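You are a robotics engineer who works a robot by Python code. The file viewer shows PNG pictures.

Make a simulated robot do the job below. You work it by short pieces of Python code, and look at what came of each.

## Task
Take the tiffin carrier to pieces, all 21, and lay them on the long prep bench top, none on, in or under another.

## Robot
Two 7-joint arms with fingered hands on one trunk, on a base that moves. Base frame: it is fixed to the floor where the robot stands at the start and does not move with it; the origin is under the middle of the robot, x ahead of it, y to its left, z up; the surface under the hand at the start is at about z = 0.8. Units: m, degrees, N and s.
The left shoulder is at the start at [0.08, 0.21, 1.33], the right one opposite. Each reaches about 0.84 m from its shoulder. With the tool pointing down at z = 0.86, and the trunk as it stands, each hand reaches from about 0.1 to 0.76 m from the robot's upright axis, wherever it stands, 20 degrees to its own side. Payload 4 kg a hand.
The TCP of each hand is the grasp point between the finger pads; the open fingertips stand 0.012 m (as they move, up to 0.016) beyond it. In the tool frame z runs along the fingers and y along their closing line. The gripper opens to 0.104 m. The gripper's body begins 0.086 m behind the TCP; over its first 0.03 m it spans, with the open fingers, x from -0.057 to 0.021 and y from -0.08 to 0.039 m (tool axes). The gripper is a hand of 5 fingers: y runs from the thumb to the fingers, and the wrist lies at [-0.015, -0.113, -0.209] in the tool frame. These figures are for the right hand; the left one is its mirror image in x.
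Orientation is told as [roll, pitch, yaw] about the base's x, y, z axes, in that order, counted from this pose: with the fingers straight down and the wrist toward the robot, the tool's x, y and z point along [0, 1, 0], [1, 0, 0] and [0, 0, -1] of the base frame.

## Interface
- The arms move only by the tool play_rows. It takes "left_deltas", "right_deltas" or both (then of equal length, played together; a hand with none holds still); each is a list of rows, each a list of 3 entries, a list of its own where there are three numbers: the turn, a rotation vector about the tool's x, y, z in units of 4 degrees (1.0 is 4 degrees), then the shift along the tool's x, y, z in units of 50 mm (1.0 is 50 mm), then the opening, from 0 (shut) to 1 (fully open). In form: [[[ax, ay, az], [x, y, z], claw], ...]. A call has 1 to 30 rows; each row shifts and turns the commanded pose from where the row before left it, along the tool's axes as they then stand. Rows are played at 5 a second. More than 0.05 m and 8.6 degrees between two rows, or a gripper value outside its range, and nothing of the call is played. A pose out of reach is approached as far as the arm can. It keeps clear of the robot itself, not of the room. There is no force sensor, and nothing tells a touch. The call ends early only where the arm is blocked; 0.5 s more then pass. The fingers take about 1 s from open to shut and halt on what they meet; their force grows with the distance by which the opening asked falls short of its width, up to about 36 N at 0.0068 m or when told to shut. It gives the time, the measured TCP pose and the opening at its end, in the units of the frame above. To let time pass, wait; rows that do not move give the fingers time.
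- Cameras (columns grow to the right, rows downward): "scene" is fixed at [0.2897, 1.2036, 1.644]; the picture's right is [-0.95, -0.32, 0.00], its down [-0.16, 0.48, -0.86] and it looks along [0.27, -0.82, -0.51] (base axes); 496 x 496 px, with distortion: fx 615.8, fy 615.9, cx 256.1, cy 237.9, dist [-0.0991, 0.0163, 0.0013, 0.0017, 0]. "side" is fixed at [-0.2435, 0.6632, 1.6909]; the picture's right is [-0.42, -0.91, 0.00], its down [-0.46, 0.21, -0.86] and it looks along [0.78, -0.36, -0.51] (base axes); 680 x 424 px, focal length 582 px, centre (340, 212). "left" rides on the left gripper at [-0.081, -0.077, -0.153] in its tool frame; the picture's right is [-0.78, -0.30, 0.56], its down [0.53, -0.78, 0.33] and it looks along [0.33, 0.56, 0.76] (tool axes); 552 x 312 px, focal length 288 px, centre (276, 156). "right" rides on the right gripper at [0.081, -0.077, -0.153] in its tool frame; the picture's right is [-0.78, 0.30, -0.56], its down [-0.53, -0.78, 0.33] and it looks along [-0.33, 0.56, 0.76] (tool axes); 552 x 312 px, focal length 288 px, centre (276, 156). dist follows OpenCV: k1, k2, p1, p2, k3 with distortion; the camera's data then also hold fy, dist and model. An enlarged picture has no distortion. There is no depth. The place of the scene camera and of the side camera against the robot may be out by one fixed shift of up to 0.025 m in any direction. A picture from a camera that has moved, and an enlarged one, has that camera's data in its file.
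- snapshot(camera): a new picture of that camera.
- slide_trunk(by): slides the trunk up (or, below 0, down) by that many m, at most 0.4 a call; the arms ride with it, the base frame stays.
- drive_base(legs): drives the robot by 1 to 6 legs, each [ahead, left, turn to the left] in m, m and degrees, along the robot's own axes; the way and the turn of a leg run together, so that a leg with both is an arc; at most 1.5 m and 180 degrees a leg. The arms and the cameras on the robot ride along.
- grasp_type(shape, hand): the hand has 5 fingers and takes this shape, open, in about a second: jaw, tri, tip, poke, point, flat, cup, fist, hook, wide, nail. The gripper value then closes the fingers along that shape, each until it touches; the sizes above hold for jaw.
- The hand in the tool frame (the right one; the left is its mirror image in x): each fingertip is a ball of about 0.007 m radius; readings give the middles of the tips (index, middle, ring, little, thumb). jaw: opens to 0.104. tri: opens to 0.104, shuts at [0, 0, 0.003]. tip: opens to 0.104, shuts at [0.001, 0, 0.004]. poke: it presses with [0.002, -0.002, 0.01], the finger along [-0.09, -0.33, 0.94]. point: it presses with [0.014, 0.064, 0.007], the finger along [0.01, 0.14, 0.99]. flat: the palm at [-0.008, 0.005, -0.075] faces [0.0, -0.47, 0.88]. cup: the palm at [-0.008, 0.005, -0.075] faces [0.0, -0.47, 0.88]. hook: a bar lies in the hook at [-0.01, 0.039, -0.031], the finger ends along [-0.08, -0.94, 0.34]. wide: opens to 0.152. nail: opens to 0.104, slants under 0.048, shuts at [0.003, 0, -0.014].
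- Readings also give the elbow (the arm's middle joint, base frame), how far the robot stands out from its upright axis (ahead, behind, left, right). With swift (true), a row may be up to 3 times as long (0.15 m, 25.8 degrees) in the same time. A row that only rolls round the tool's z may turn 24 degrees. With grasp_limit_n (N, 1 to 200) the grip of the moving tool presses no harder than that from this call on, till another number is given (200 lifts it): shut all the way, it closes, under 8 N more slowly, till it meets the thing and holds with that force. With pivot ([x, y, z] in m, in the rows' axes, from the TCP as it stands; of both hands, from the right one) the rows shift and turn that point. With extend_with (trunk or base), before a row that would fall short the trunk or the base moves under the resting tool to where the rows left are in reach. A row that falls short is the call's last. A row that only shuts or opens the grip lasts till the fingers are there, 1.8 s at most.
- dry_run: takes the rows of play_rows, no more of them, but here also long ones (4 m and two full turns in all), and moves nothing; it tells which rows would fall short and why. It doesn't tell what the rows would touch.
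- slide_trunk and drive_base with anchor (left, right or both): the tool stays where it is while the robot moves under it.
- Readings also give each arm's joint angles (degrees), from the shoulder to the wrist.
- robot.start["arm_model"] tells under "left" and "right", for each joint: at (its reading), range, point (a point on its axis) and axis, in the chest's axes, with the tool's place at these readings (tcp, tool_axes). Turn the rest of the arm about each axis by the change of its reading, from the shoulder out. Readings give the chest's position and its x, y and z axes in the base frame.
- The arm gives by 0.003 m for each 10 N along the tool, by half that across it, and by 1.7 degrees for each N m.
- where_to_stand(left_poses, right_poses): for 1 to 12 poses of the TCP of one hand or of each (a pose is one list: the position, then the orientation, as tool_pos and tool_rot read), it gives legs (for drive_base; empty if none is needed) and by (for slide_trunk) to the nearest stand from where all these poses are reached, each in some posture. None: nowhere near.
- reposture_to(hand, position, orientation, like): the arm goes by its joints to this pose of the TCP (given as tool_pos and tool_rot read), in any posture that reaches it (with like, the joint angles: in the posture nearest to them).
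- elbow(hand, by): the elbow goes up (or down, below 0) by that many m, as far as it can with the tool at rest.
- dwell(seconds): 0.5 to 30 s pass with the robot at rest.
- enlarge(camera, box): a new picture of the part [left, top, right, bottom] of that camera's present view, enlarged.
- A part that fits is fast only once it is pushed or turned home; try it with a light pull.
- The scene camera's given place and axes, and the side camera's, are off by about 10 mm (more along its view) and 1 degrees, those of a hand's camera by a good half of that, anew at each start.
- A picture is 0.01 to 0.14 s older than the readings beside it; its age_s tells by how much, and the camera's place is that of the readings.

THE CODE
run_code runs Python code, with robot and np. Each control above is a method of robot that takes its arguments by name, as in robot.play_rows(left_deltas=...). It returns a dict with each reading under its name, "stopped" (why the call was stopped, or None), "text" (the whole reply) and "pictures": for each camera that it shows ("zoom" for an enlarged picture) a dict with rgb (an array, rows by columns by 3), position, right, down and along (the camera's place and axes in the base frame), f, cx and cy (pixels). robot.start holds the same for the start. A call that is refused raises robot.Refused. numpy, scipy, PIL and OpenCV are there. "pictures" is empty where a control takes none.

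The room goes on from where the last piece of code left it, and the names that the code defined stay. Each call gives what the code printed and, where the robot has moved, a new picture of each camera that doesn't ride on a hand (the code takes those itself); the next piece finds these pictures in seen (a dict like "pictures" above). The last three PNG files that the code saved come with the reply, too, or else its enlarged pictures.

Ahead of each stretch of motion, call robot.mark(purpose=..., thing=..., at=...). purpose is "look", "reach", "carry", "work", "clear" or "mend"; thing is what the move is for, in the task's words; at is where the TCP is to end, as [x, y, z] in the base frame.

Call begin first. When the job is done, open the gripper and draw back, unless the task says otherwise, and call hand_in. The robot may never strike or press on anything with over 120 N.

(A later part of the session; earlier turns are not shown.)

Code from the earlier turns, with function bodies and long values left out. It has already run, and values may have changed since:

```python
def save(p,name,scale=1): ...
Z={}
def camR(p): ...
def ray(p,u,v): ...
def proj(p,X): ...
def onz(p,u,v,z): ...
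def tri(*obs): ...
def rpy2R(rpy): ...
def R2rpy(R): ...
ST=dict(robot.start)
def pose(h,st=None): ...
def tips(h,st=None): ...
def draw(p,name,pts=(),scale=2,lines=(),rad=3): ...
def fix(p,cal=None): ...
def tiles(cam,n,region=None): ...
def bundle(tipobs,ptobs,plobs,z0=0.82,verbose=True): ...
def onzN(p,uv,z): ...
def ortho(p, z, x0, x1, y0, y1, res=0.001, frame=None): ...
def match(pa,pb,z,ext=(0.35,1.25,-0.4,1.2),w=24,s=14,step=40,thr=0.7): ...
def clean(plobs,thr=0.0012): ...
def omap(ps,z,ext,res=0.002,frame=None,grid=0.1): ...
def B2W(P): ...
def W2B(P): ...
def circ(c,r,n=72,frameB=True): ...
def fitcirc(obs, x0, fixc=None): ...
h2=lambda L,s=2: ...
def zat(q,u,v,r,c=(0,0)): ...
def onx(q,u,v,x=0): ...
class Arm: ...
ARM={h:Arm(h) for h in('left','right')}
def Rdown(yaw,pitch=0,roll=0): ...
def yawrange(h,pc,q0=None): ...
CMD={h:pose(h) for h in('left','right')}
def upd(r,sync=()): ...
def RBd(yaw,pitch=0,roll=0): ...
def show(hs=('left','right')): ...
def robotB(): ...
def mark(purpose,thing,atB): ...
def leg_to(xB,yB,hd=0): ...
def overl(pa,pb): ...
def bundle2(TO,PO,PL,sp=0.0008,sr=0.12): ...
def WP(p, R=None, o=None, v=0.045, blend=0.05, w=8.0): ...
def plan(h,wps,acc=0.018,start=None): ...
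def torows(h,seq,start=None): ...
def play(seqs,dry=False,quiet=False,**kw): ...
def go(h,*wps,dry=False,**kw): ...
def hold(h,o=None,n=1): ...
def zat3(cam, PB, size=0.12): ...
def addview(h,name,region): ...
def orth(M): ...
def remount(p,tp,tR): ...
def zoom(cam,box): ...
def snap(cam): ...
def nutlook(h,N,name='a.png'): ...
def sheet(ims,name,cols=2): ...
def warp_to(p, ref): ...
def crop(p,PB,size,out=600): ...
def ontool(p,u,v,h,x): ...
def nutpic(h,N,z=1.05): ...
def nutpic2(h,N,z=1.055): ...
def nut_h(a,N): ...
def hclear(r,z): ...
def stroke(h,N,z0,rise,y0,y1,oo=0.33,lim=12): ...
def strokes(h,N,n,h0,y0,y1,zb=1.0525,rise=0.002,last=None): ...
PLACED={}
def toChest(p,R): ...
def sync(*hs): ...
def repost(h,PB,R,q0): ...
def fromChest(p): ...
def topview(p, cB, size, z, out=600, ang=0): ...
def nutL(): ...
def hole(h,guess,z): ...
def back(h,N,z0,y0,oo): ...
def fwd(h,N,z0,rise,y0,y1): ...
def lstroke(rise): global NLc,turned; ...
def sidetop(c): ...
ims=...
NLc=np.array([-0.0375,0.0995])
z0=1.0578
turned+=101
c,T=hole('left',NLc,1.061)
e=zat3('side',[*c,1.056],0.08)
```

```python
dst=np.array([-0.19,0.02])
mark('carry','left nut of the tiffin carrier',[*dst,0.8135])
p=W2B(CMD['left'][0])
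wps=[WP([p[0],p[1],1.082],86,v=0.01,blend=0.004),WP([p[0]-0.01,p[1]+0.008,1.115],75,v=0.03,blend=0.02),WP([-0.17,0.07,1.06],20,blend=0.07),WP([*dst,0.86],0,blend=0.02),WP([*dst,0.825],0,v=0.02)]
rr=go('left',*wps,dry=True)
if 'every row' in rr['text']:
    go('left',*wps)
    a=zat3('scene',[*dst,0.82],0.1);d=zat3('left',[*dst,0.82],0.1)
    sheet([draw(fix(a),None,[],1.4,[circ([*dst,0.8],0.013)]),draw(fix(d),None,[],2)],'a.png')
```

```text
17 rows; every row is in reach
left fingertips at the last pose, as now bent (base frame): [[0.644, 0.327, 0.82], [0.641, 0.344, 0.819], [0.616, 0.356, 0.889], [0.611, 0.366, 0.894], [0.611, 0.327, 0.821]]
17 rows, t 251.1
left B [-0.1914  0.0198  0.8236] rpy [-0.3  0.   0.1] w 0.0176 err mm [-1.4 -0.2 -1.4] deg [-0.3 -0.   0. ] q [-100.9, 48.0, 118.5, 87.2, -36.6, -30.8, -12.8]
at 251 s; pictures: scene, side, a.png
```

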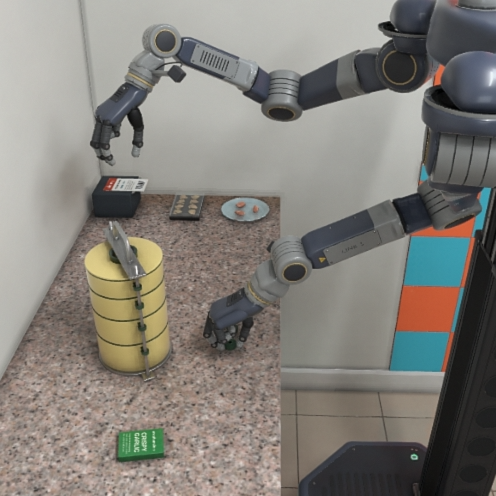

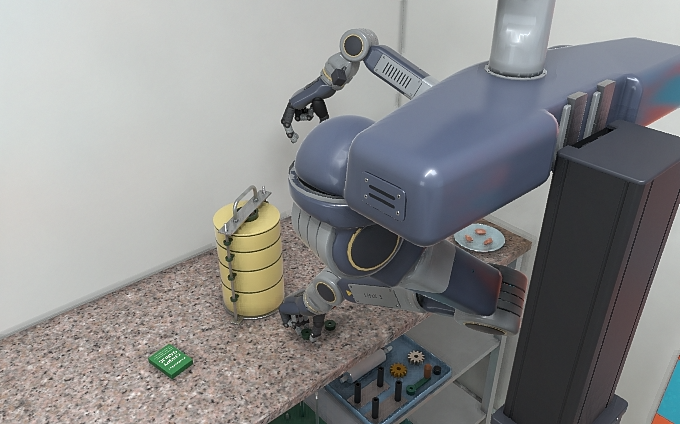

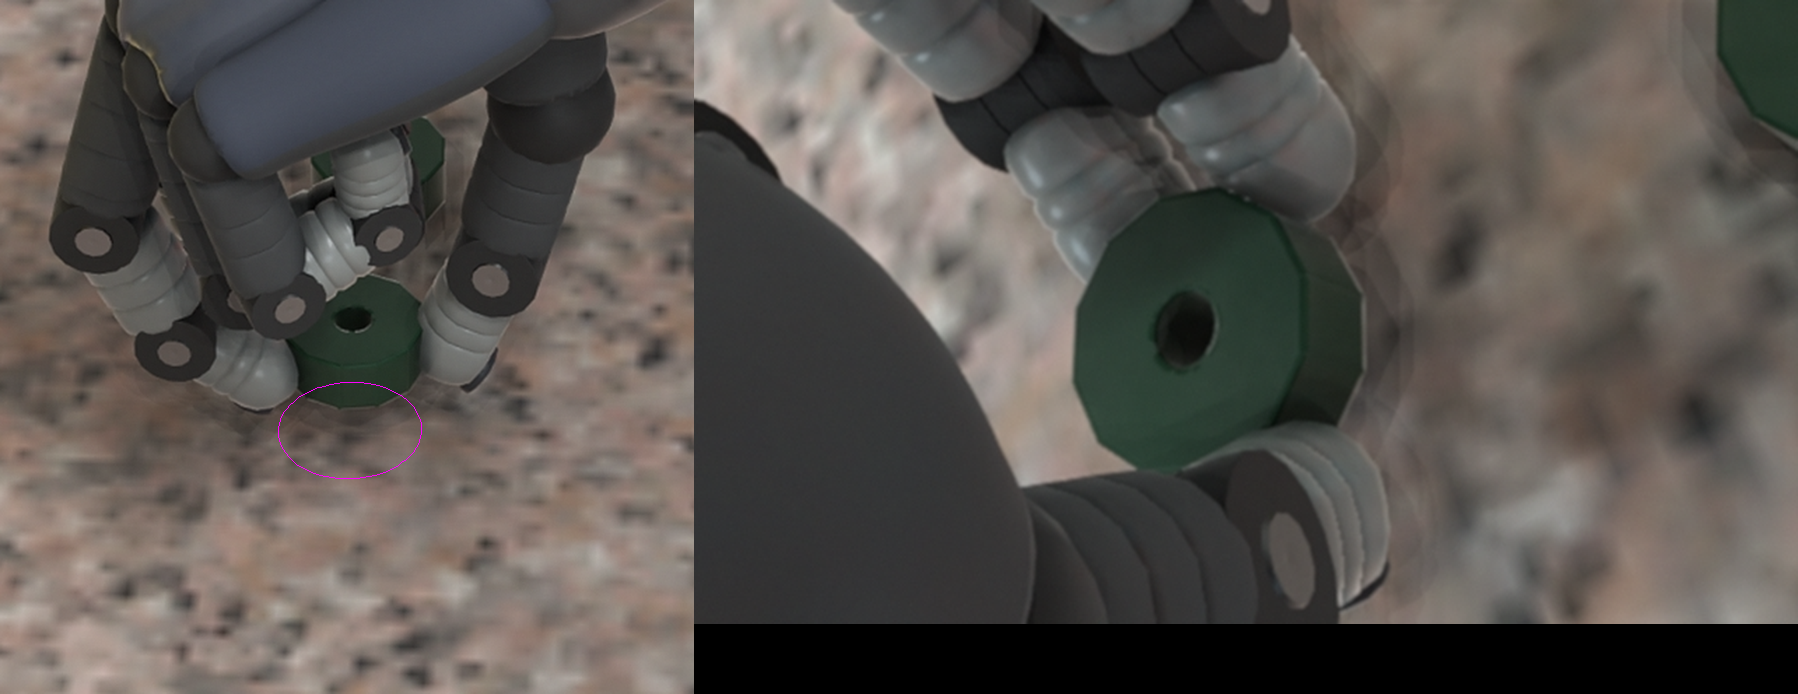

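```python
X,err=tri((fix(a),353/1.4,319/1.4),(fix(d),(1185-694)/2,330/2)); print(W2B(X),err)
zc=CMD['left'][0][2]-(X[2]-0.8157)
go('left',WP([*dst,zc],0,v=0.005)); PLACED['nutL']=W2B(X)[:2]
a=zat3('scene',[0,0.026,1.05],0.22); e=zat3('side',[0,0.026,1.05],0.3)
sheet([draw(fix(a),None,[],1.8),draw(fix(e),None,[],1.45)],'a.png')
mark('clear','left nut of the tiffin carrier',[-0.15,0.25,1.05])
seq=hold('left',0.4)+plan('left',[WP([*dst,0.87],0,0.42,v=0.03,blend=0.03),WP([-0.15,0.25,1.05],0,0.5)],start=(*CMD['left'],0.4))
rr=play({'left':seq},dry=True)
if 'every row' in rr['text']: play({'left':seq}); print(W2B(ST['left_elbow']))
```

```text
[-0.1917  0.0222  0.8277] [0.0006, 0.0006]
3 rows, t 251.9
left B [-0.1905  0.0172  0.8115] rpy [-0.3  0.   0.1] w 0.0182 err mm [-0.5 -2.8 -1.5] deg [-0.3 -0.   0. ] q [-100.7, 47.0, 119.1, 85.1, -36.1, -29.1, -12.2]
11 rows; every row is in reach
left fingertips at the last pose, as now bent (base frame): [[0.615, 0.56, 1.044], [0.612, 0.578, 1.043], [0.587, 0.588, 1.113], [0.583, 0.598, 1.118], [0.582, 0.56, 1.044]]
11 rows, t 255.3
left B [-0.1523  0.2504  1.0488] rpy [-0.4  0.1  0.1] w 0.0507 err mm [-2.3  0.4 -1.2] deg [-0.4  0.1  0.1] q [-49.4, 48.7, 83.3, 118.6, -22.9, -91.9, -51.9]
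[-0.391   0.0252  1.1324]
at 255 s; pictures: scene, side, a.png
```

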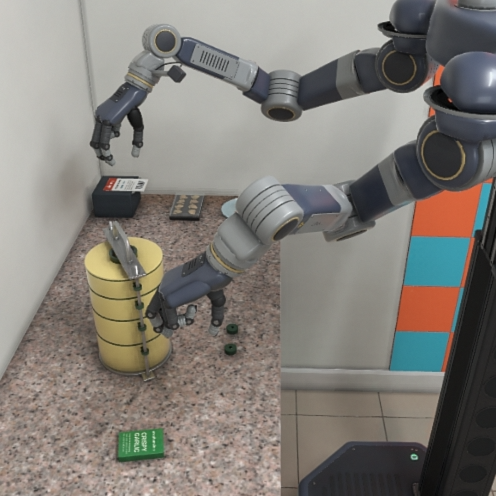

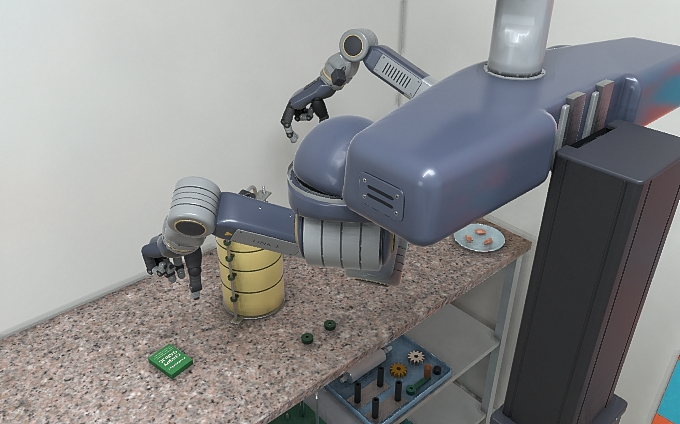

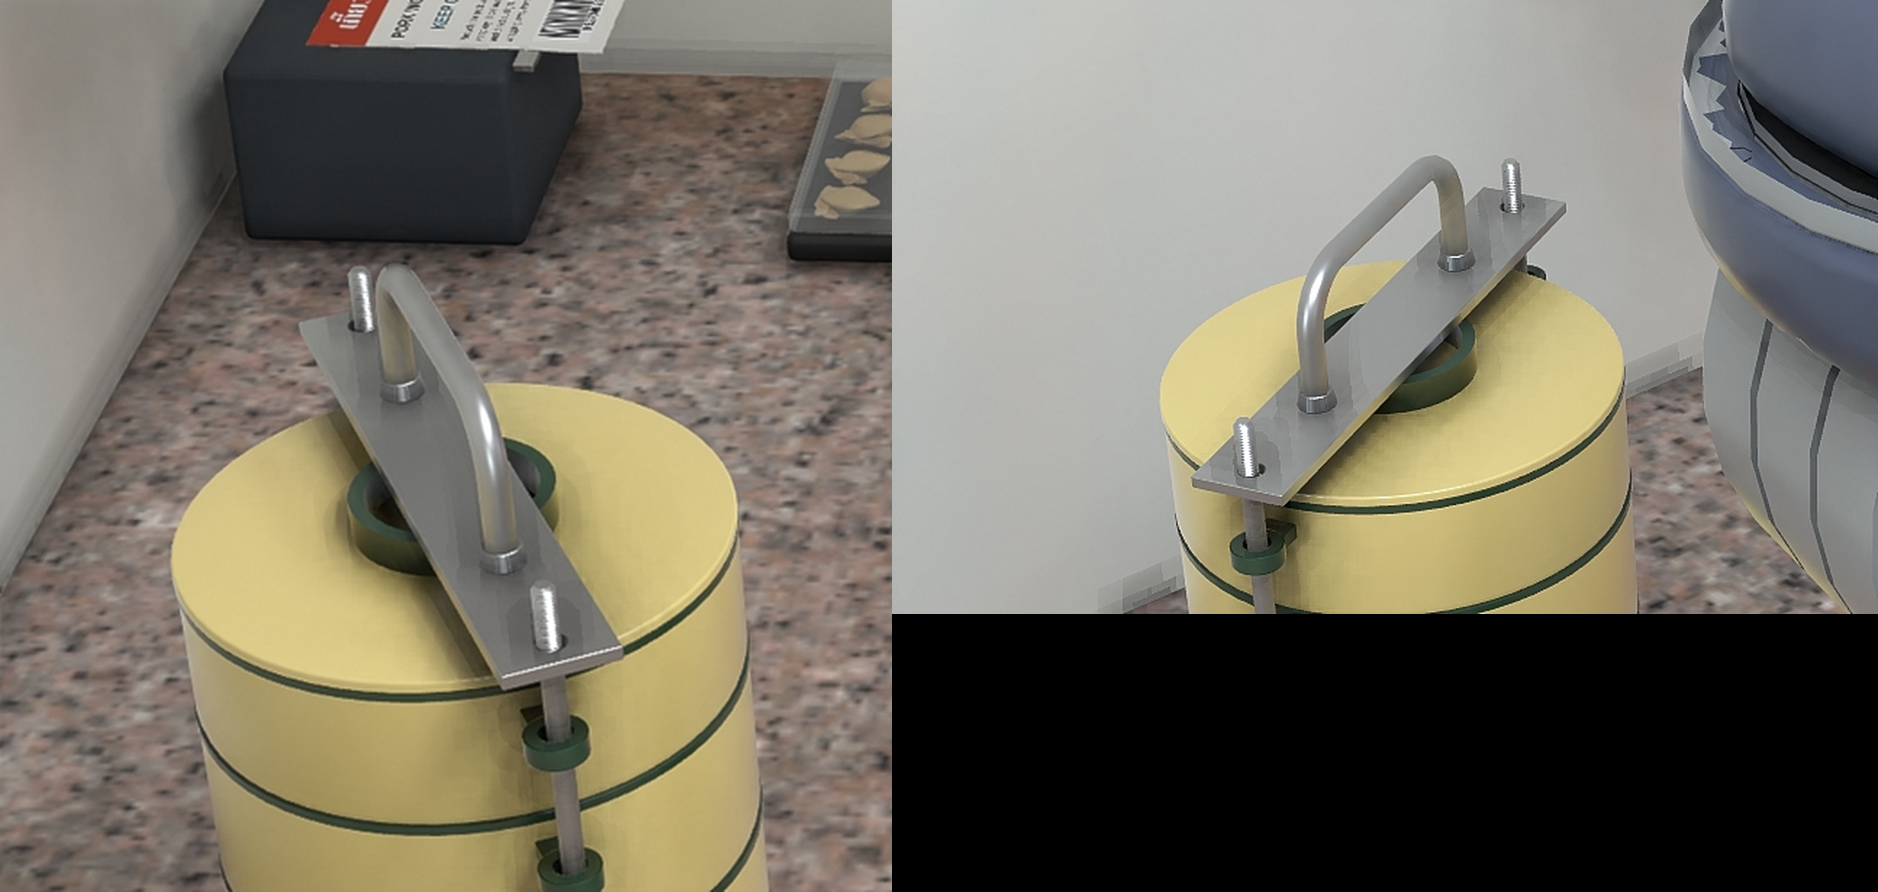

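```python
rodL=W2B(tri((fix(a),542/1.8,586/1.8),(fix(e),(1243-892)/1.45,422/1.45))[0]); rodR=W2B(tri((fix(a),359/1.8,270/1.8),(fix(e),(1511-892)/1.45,162/1.45))[0])
pL=W2B(tri((fix(a),502/1.8,557/1.8),(fix(e),(1316-892)/1.45,401/1.45))[0]); pR=W2B(tri((fix(a),402/1.8,389/1.8),(fix(e),(1455-892)/1.45,261/1.45))[0])
print(rodL,rodR,pL,pR,np.linalg.norm(rodL-rodR))
CC=((rodL+rodR)/2)[:2]; ANG=np.degrees(np.arctan2(-(rodL-rodR)[0],(rodL-rodR)[1])); HC=((pL+pR)/2)[:2]; print(CC,ANG,HC)
mark('reach','handle bar of the tiffin carrier',[*HC,1.0835])
sync('right')
go('right',WP([*HC,1.135],ANG,0.3,blend=0.02),WP([*HC,1.108],ANG,0.28,v=0.015))
f=zat3('right',[*HC,1.07],0.2)
ey=np.array([-np.sin(np.radians(ANG)),np.cos(np.radians(ANG))])
draw(fix(f),'a.png',list(tips('right'))+[B2W(rodL),B2W(rodR)],2,[B2W([[*(HC+ey*s),1.0827] for s in(-0.027,0.027)])])
```

```text
[-0.0387  0.0993  1.0574] [ 0.0401 -0.0493  1.0574] [-0.0205  0.0646  1.0421] [ 0.0222 -0.0142  1.0419] 0.1682491708348721
[0.0007 0.025 ] 27.930571315465492 [0.0008 0.0252]
7 rows, t 257.2
right B [0.0007 0.0261 1.1065] rpy [ 0.1  0.4 28.3] w 0.0295 err mm [-0.1  1.  -1.5] deg [-0.1  0.4  0.3] q [7.3, 66.1, -55.8, 71.8, 41.0, -76.8, 20.9]
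at 257 s; pictures: scene, side, a.png
```

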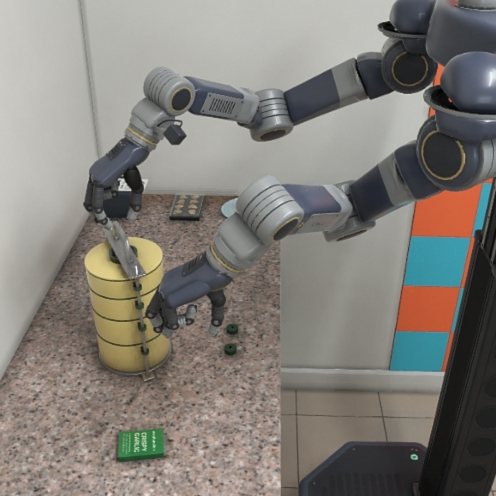

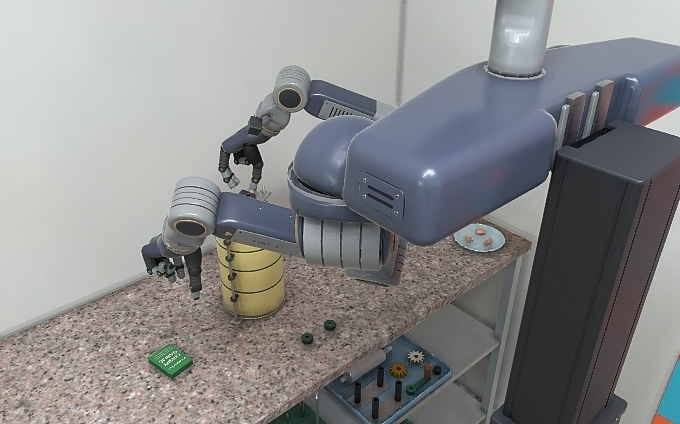

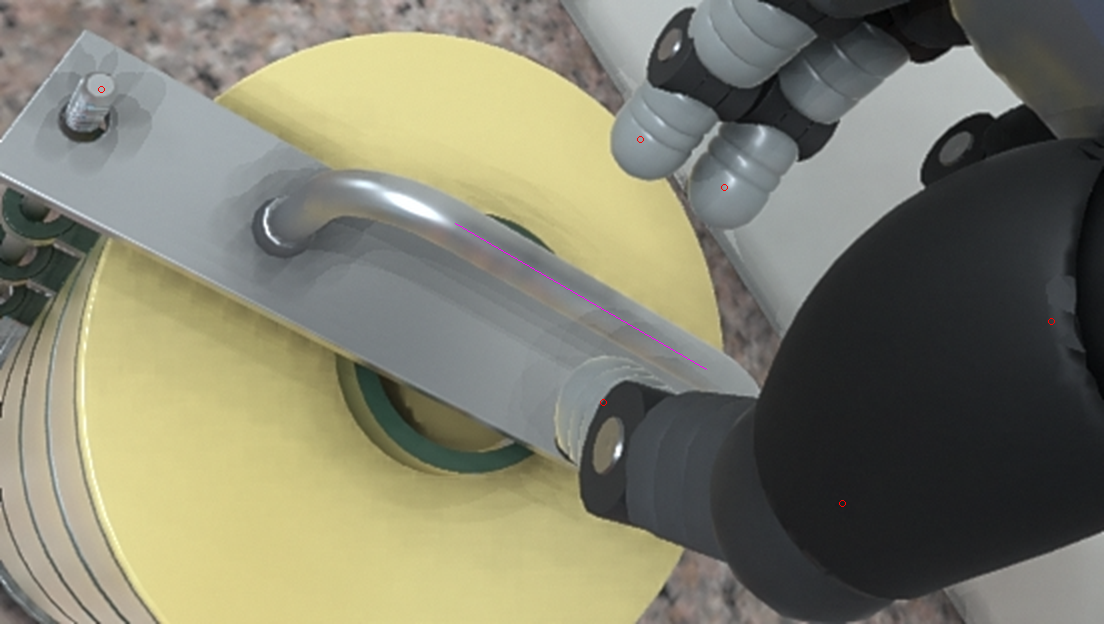

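```python
sync('right')
seq=plan('right',[WP([*HC,1.084],ANG,0.22,v=0.012)]); seq+=[(seq[-1][0],seq[-1][1],0.0)]
play({'right':seq},grasp_limit_n=14); print(ST['right_fingertips'])
mark('carry','handle bar of the tiffin carrier',[-0.245,0.0,0.847])
go('right',WP([*HC,1.118],ANG,v=0.007)); print(ST['right_fingertips'])
a=zat3('scene',[0,0.026,1.07],0.22); f=zat3('right',[*HC,1.09],0.22)
sheet([draw(fix(a),None,[],1.6),draw(fix(f),None,[],2)],'a.png')
```

```text
3 rows, t 259.6
right B [0.0011 0.0246 1.0826] rpy [-0.1  0.  28. ] w 0.0036 err mm [ 0.3 -0.6 -1.4] deg [-0.1 -0.   0. ] q [8.3, 63.8, -57.9, 72.1, 39.5, -74.0, 21.8]
[[0.0097, 0.0084, 0.0042], [-0.0097, 0.0078, 0.0041], [-0.0251, -0.007, -0.0608], [-0.0356, -0.0084, -0.0666], [-0.0004, -0.0089, 0.003]]
5 rows, t 261.2
right B [0.0019 0.0253 1.1191] rpy [-0.1  0.  28. ] w 0.0036 err mm [1.1 0.1 1.1] deg [-0.1 -0.   0. ] q [7.4, 67.4, -55.6, 72.4, 41.4, -77.9, 21.7]
[[0.0097, 0.0084, 0.0042], [-0.0097, 0.0078, 0.0041], [-0.0251, -0.0048, -0.0669], [-0.0379, -0.0052, -0.0703], [-0.0004, -0.0089, 0.003]]
at 261 s; pictures: scene, side, a.png
```

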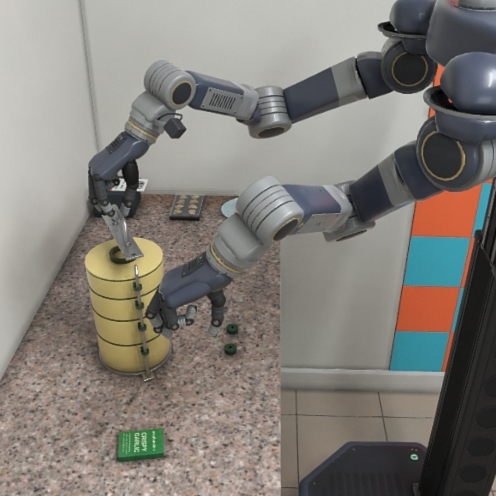

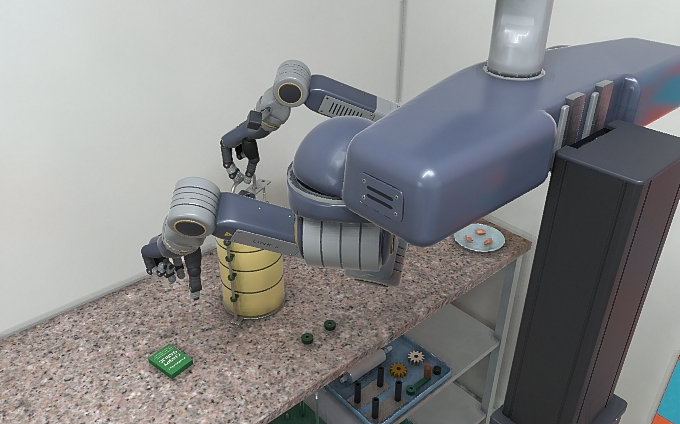

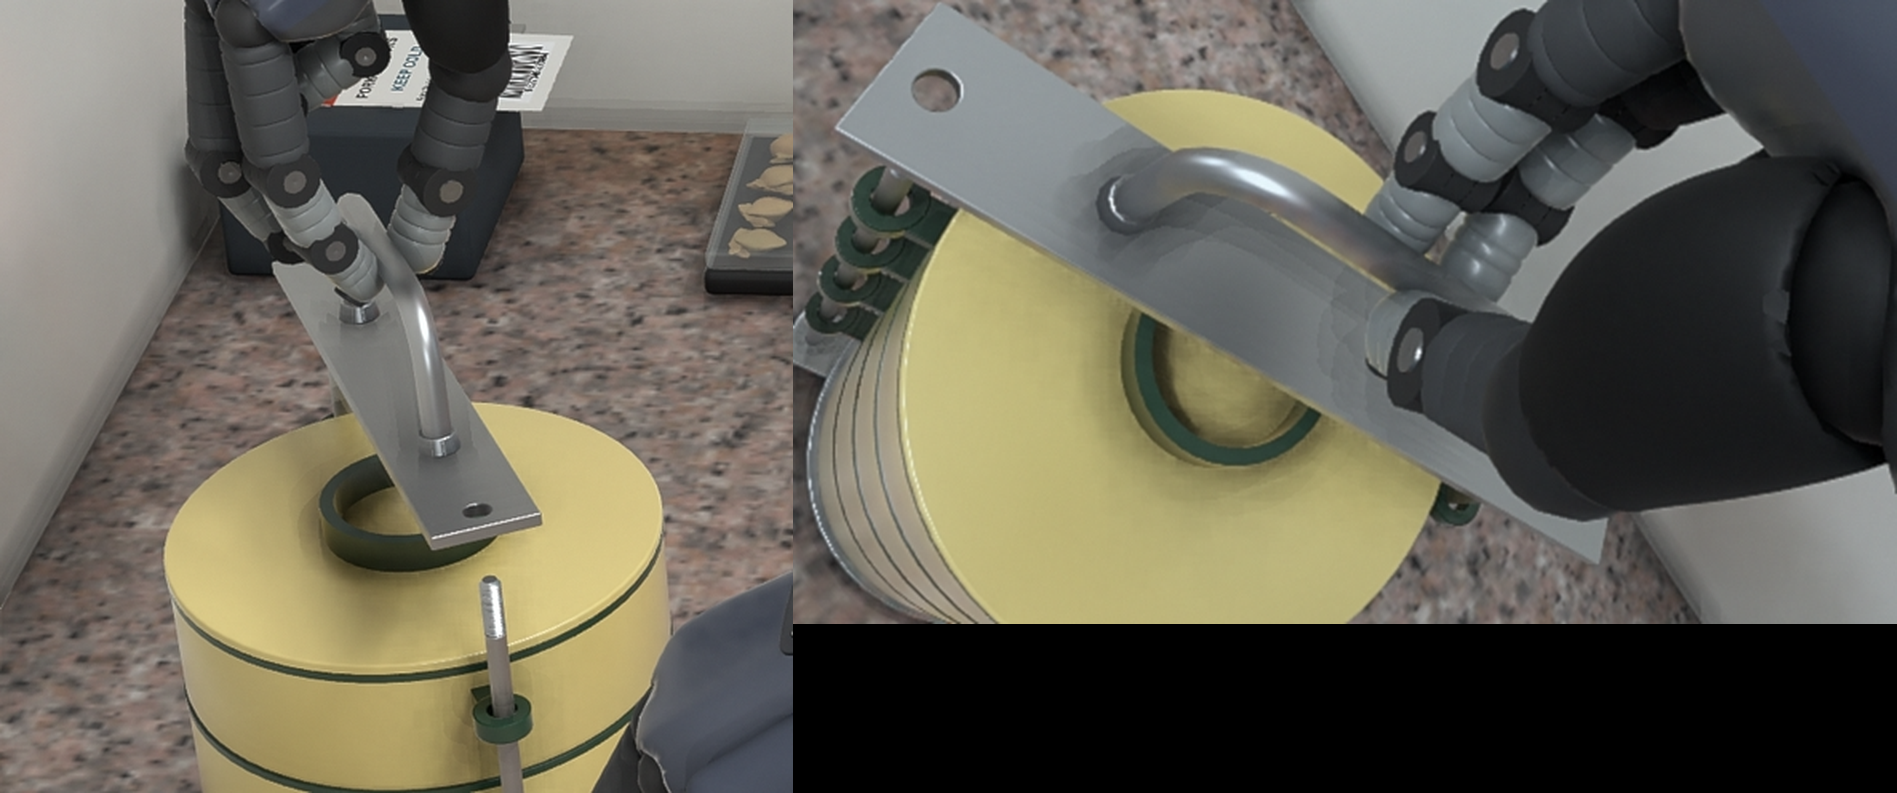

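```python
qr=np.radians(ST['right_joint angles'])
print(ARM['right'].fk(qr,True)[0],ARM['right'].fk(qr,True)[2][3], ARM['left'].fk(qr,True)[0],ARM['left'].fk(qr,True)[2][3])
qs=np.radians(ST['left_joint angles']); A=ARM['left']
for PB,yaw in [([-0.12,0.30,1.12],0),([-0.15,0.25,1.05],0),([-0.10,0.30,1.10],-15)]:
    q,e=A.ik(*toChest(B2W(PB),RBd(yaw)),np.radians([45,42,-50,115,25,-100,30]),200)
    F=[A.fk(qs+(q-qs)*t,True) for t in np.linspace(0,1,11)]
    P=np.array([W2B(fromChest(f[0])) for f in F]); E=np.array([W2B(fromChest(f[2][3])) for f in F])
    print(PB,np.round(np.degrees(q)),e); print(np.c_[P,E][::2].round(3))
```

```text
[ 0.5991  0.0253 -0.2085] [ 0.3454 -0.2632 -0.1252] [ 0.5993 -0.0286 -0.2085] [ 0.3455  0.2597 -0.1245]
[-0.12, 0.3, 1.12] [ 57.  45. -46. 110.  37. -99.  11.] 9.944612359680783e-06
[[-0.153  0.247  1.05  -0.392  0.022  1.129]
 [-0.081  0.286  1.166 -0.34   0.088  1.12 ]
 [-0.055  0.3    1.25  -0.317  0.17   1.113]
 [-0.052  0.296  1.267 -0.325  0.255  1.109]
 [-0.068  0.293  1.216 -0.363  0.33   1.107]
 [-0.12   0.3    1.12  -0.426  0.384  1.108]]
[-0.15, 0.25, 1.05] [ 62.  27. -59. 118.  22. -92.  10.] 7.0115361287320595e-06
[[-0.153  0.247  1.05  -0.392  0.022  1.129]
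 [-0.094  0.306  1.157 -0.351  0.099  1.107]
 [-0.074  0.324  1.218 -0.344  0.181  1.088]
 [-0.074  0.313  1.209 -0.371  0.254  1.075]
 [-0.096  0.289  1.14  -0.42   0.304  1.065]
 [-0.15   0.25   1.05  -0.478  0.327  1.058]]
[-0.1, 0.3, 1.1] [ 58.  46. -47. 102.  47. -92.  -6.] 5.103387380258859e-06
[[-0.153  0.247  1.05  -0.392  0.022  1.129]
 [-0.07   0.282  1.167 -0.34   0.089  1.121]
 [-0.037  0.294  1.25  -0.315  0.172  1.114]
 [-0.029  0.289  1.263 -0.324  0.258  1.11 ]
 [-0.044  0.289  1.203 -0.363  0.333  1.109]
 [-0.1    0.3    1.1   -0.427  0.388  1.111]]
at 261 s; pictures: none, as the robot has not moved
```

```python
mark('reach','lid of the tiffin carrier',[-0.12,0.28,1.10])
repost('left',[-0.12,0.28,1.10],0,[50,42,-46,110,35,-98,12]); print(W2B(ST['left_elbow']))
dst=np.array([-0.245,-0.01])
mark('carry','handle bar of the tiffin carrier',[*dst,0.846])
wps=[WP([-0.08,-0.01,1.125],18,v=0.035,blend=0.05),WP([-0.235,-0.03,1.03],3,v=0.04,blend=0.08),WP([*dst,0.89],0,v=0.04,blend=0.02),WP([*dst,0.858],0,v=0.018)]
rr=go('right',*wps,dry=True)
if 'every row' in rr['text']:
    go('right',*wps)
    a=zat3('scene',[*dst,0.83],0.2); f=zat3('right',[*dst,0.83],0.22)
    sheet([draw(fix(a),None,[],1.6),draw(fix(f),None,[],2)],'a.png')
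```

```text
ik [ 55.  40. -47. 112.  32. -98.  11.] 9.694142902523994e-06
Traceback (most recent call last):
  File "code64", line 3, in <module>
    repost('left',[-0.12,0.28,1.10],0,[50,42,-46,110,35,-98,12]); print(W2B(ST['left_elbow']))
    ~~~~~~^^^^^^^^^^^^^^^^^^^^^^^^^^^^^^^^^^^^^^^^^^^^^^^^^^^^^^
  File "code37", line 7, in repost
    r=upd(robot.reposture_to(hand=h,position=[float(v) for v in B2W(PB)],orientation=[float(v) for v in R2rpy(R)],like=[float(v) for v in np.degrees(q)]),(h,))
          ~~~~~~~~~~~~~~~~~~^^^^^^^^^^^^^^^^^^^^^^^^^^^^^^^^^^^^^^^^^^^^^^^^^^^^^^^^^^^^^^^^^^^^^^^^^^^^^^^^^^^^^^^^^^^^^^^^^^^^^^^^^^^^^^^^^^^^^^^^^^^^^
Refused: it found no way there; nothing moved
at 261 s; pictures: scene, side
```

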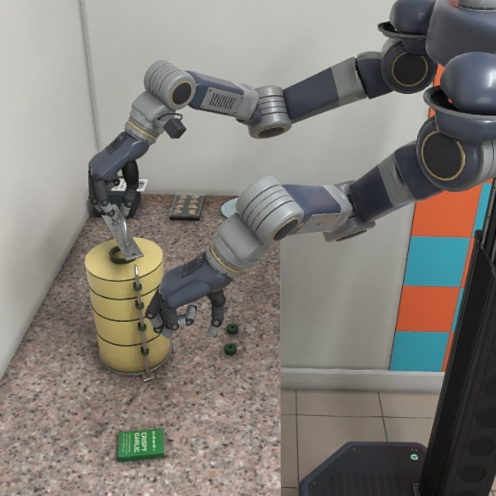

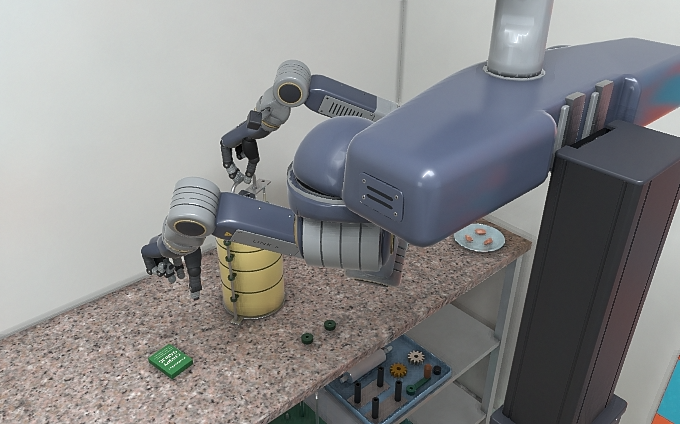

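```python
done=False
for PB,q0 in [([-0.10,0.28,1.12],[40,40,-32,108,28,-104,8]),([-0.10,0.28,1.12],[25,37,-15,108,15,-106,0]),([-0.13,0.27,1.07],[20,25,-15,114,10,-98,0])]:
    try:
        mark('reach','lid of the tiffin carrier',PB)
        repost('left',PB,0,q0); done=True; break
    except robot.Refused as ex: print('refused',ex)
print(done,W2B(ST['left_elbow']))
dst=np.array([-0.245,-0.01])
wps=[WP([-0.08,-0.01,1.125],18,v=0.035,blend=0.05),WP([-0.235,-0.03,1.03],3,v=0.04,blend=0.08),WP([*dst,0.89],0,v=0.04,blend=0.02),WP([*dst,0.858],0,v=0.018)]
if done:
  mark('carry','handle bar of the tiffin carrier',[*dst,0.846])
  rr=go('right',*wps,dry=True)
  if 'every row' in rr['text']:
    go('right',*wps)
    a=zat3('scene',[*dst,0.83],0.2); f=zat3('right',[*dst,0.83],0.22)
    sheet([draw(fix(a),None,[],1.6),draw(fix(f),None,[],2)],'a.png')
```

```text
ik [  42.   41.  -33.  108.   27. -102.    6.] 1.3619335056031266e-05
left B [-0.0995  0.2799  1.1214] rpy [-0.1  0.  -0.1] w 0.0507 err mm [0. 0. 0.] deg [0. 0. 0.] q [62.2, 58.1, -63.2, 108.5, 45.5, -88.9, 25.7]
True [-0.4228  0.4386  1.1663]
13 rows; every row is in reach
right fingertips at the last pose, as now bent (base frame): [[0.59, 0.301, 0.854], [0.595, 0.285, 0.853], [0.588, 0.265, 0.923], [0.59, 0.253, 0.928], [0.576, 0.288, 0.854]]
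13 rows, t 270.1
right B [-0.243  -0.0084  0.8585] rpy [-0.1 -0.1 -0.1] w 0.0035 err mm [2.  1.6 0.5] deg [-0.1 -0.1 -0.1] q [40.2, 26.6, -114.5, 98.5, -12.6, -79.0, 80.1]
at 270 s; pictures: scene, side, a.png
```

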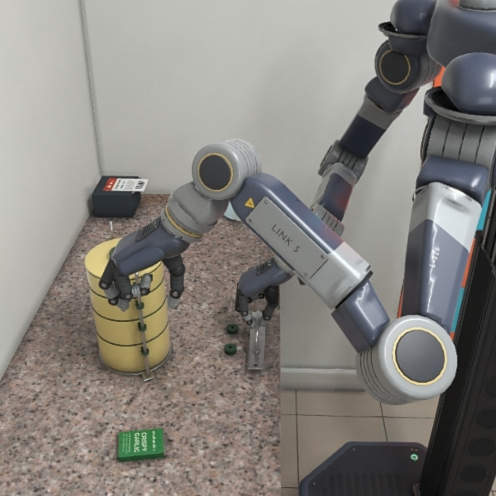

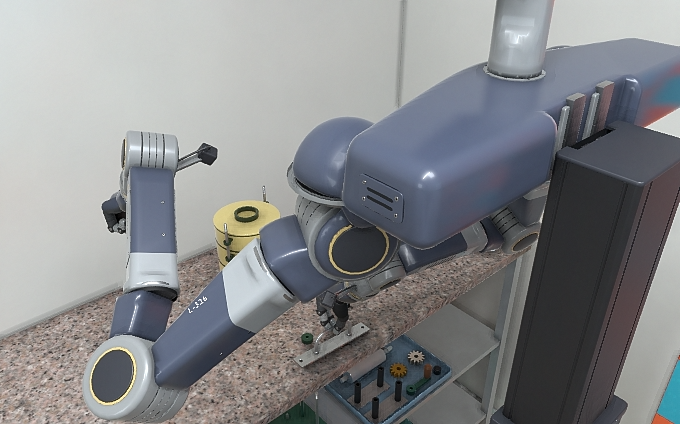

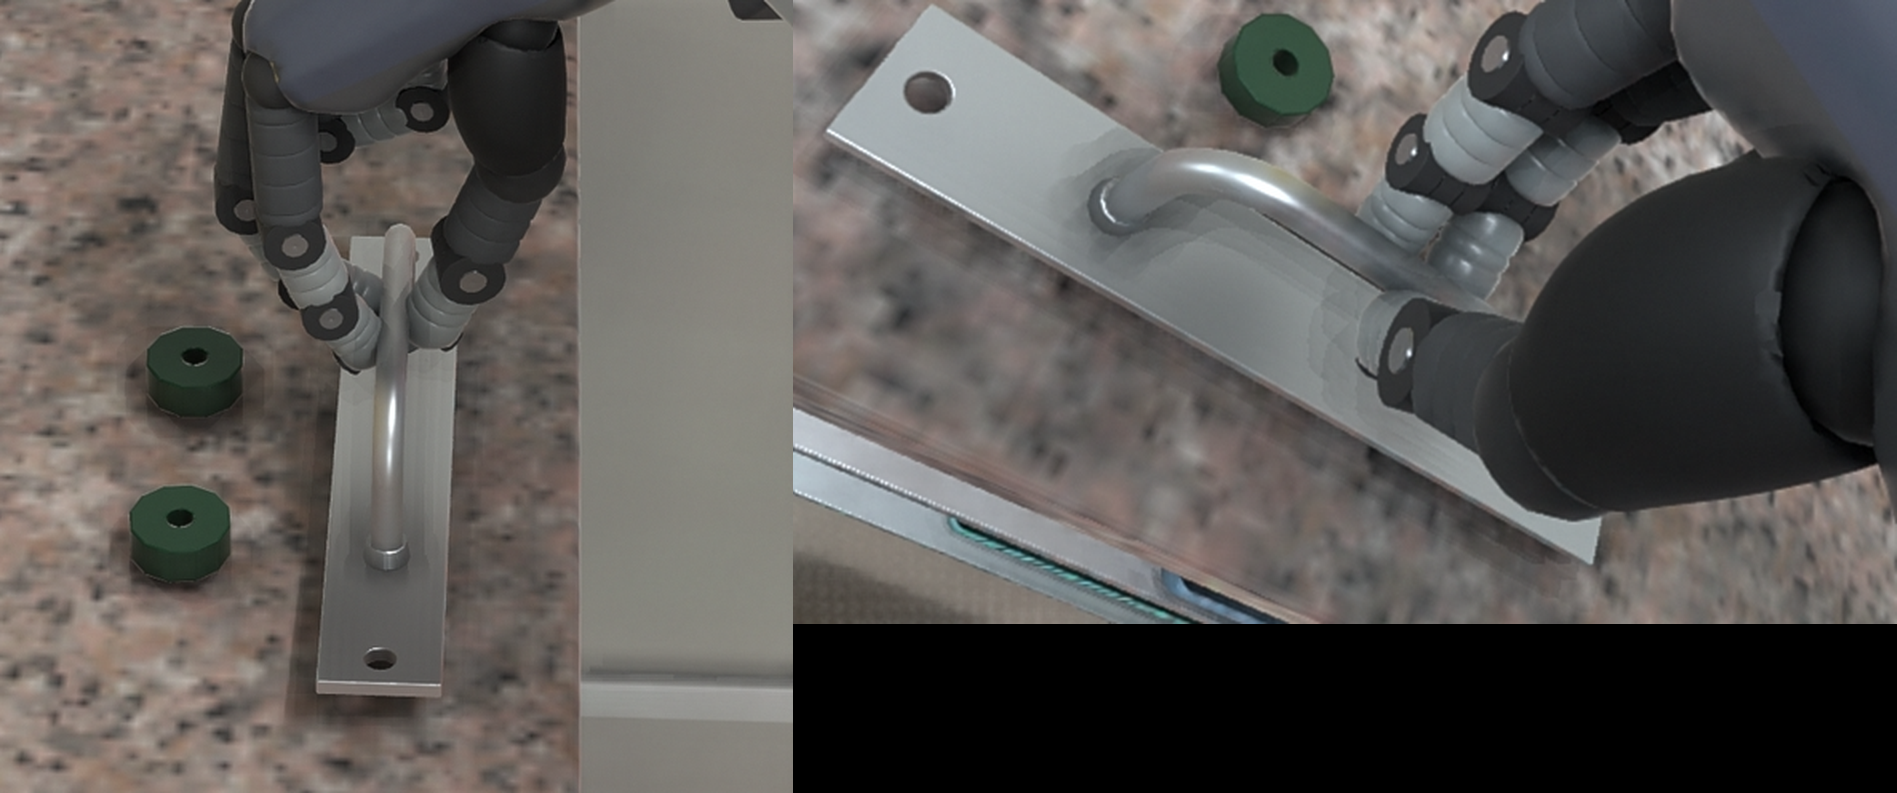

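```python
sync('right'); p=W2B(CMD['right'][0])
go('right',WP([p[0],p[1],0.8452],0,v=0.005)); PLACED['bar']=p[:2]
q=fix(Z['sd_top']); print('ring base z',[zat(q,u/2,v/2,0.0258) for u,v in [(660,513),(740,500)]], 'lid edge',zat(q,640/2,655/2,0.067),zat(q,640/2,668/2,0.0685),zat(q,640/2,681/2,0.0685))
mark('clear','handle bar of the tiffin carrier',[-0.15,-0.2,1.12])
sr=hold('right',0.3)+plan('right',[WP([p[0],p[1],0.90],0,0.32,v=0.03,blend=0.03),WP([-0.15,-0.20,1.12],10,0.8)],start=(*CMD['right'],0.3))
play({'right':sr})
mark('reach','lid of the tiffin carrier',[*CC,1.038])
sync('left')
wps=[WP([*CC,1.115],10,0.68,blend=0.03),WP([*CC,1.075],10,0.66,v=0.02)]
rr=go('left',*wps,dry=True)
if 'every row' in rr['text']:
    go('left',*wps)
    d=zat3('left',[*CC,1.04],0.2)
    draw(fix(d),'a.png',list(tips('left')),2,[circ([*CC,1.0372],0.0258)])
```

```text
3 rows, t 271.0
right B [-0.2434 -0.0099  0.8463] rpy [-0.1 -0.1 -0.1] w 0.003 err mm [-0.4 -1.6  1.1] deg [-0.1 -0.1 -0.1] q [40.7, 26.4, -115.8, 96.3, -13.2, -76.8, 81.4]
ring base z [array([-0.0204,  0.0158,  1.0269]), array([-0.0257,  0.0021,  1.0265])] lid edge [-0.0521  0.0421  1.0229] [-0.0533  0.0431  1.0211] [-0.0532  0.0432  1.0184]
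11 rows, t 275.3
right B [-0.1494 -0.2021  1.1191] rpy [ 0.1 -0.1  9.9] w 0.0839 err mm [ 0.6 -2.1 -0.9] deg [ 0.1 -0.1 -0.1] q [61.4, 61.5, -72.5, 120.4, 48.8, -88.0, 34.9]
9 rows; every row is in reach
left fingertips at the last pose, as now bent (base frame): [[0.842, 0.402, 1.071], [0.835, 0.418, 1.071], [0.792, 0.415, 1.131], [0.786, 0.424, 1.137], [0.78, 0.381, 1.072]]
9 rows, t 278.2
left B [0.0003 0.0254 1.0742] rpy [ 0.1 -0.3 10. ] w 0.0682 err mm [-0.4  0.4 -0.8] deg [ 0.2 -0.3 -0. ] q [9.9, 66.1, -67.0, 75.6, 26.3, -88.0, 63.1]
at 278 s; pictures: scene, side, a.png
```

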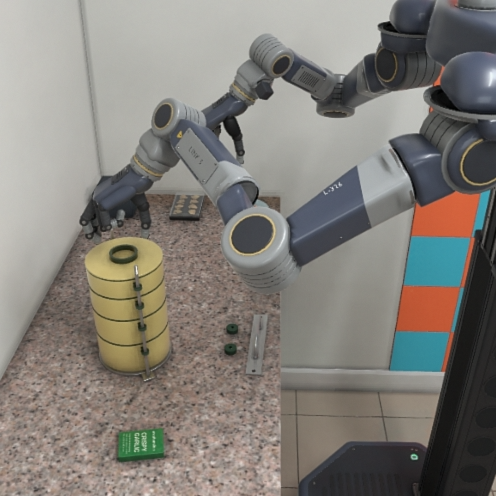

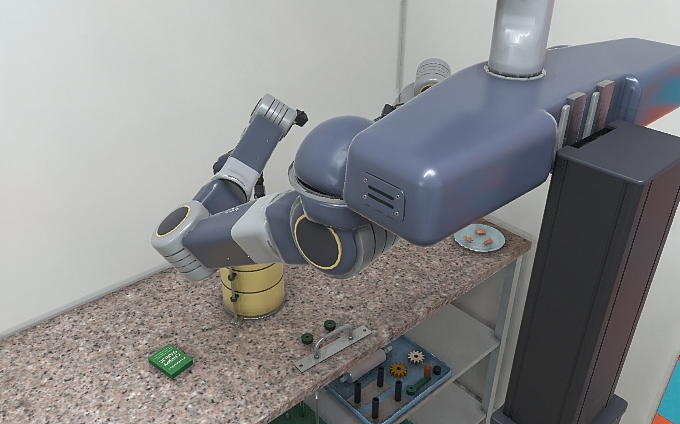

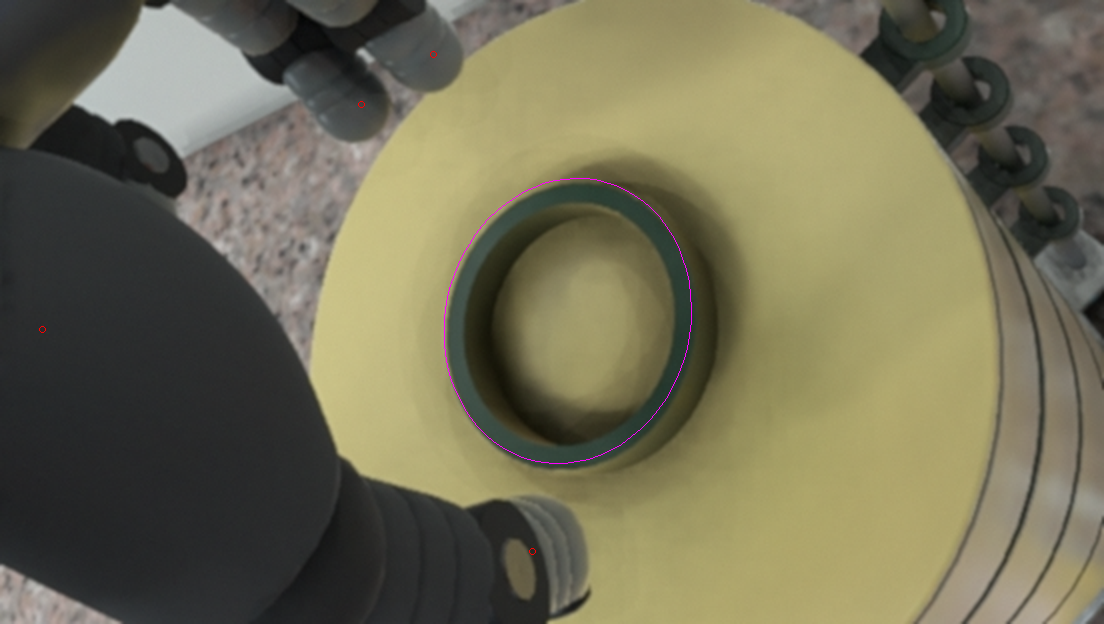

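```python
sync('left'); g=CC+np.array([-0.0007,0])
seq=plan('left',[WP([*g,1.0368],10,0.62,v=0.015)]); seq+=[(seq[-1][0],seq[-1][1],0.0)]
play({'left':seq},grasp_limit_n=14); print(ST['left_fingertips']); zg=pose('left')[0][2]
mark('carry','lid of the tiffin carrier',[0.09,0.22,0.83])
go('left',WP([*g,1.085],10,v=0.008)); print(ST['left_fingertips'])
a=zat3('scene',[*CC,1.04],0.22); d=zat3('left',[*CC,1.04],0.3); f=zat3('right',[*CC,1.04],0.3)
sheet([draw(fix(a),None,[],1.6),draw(fix(d),None,[],2),draw(fix(f),None,[],2)],'a.png')
```

```text
4 rows, t 280.1
left B [0.0005 0.0264 1.0399] rpy [ 0.2  0.3 10.5] w 0.0488 err mm [0.5 1.4 3.1] deg [0.1 0.3 0.4] q [10.3, 62.9, -69.5, 74.0, 24.4, -84.3, 64.7]
[[-0.0089, 0.0309, 0.004], [0.0098, 0.0297, 0.0023], [0.0247, -0.007, -0.0562], [0.0362, -0.0079, -0.0621], [0.0002, -0.0316, 0.0026]]
7 rows, t 281.9
left B [0.0016 0.0253 1.087 ] rpy [ 0.3  0.3 10.4] w 0.044 err mm [1.7 0.4 2. ] deg [0.2 0.3 0.3] q [9.2, 67.4, -65.5, 75.1, 27.2, -89.8, 62.5]
[[-0.0092, 0.0292, 0.0038], [0.0081, 0.0283, 0.0046], [0.0248, -0.0052, -0.0648], [0.0358, -0.0069, -0.0702], [0.0005, -0.0302, 0.0038]]
at 282 s; pictures: scene, side, a.png
```

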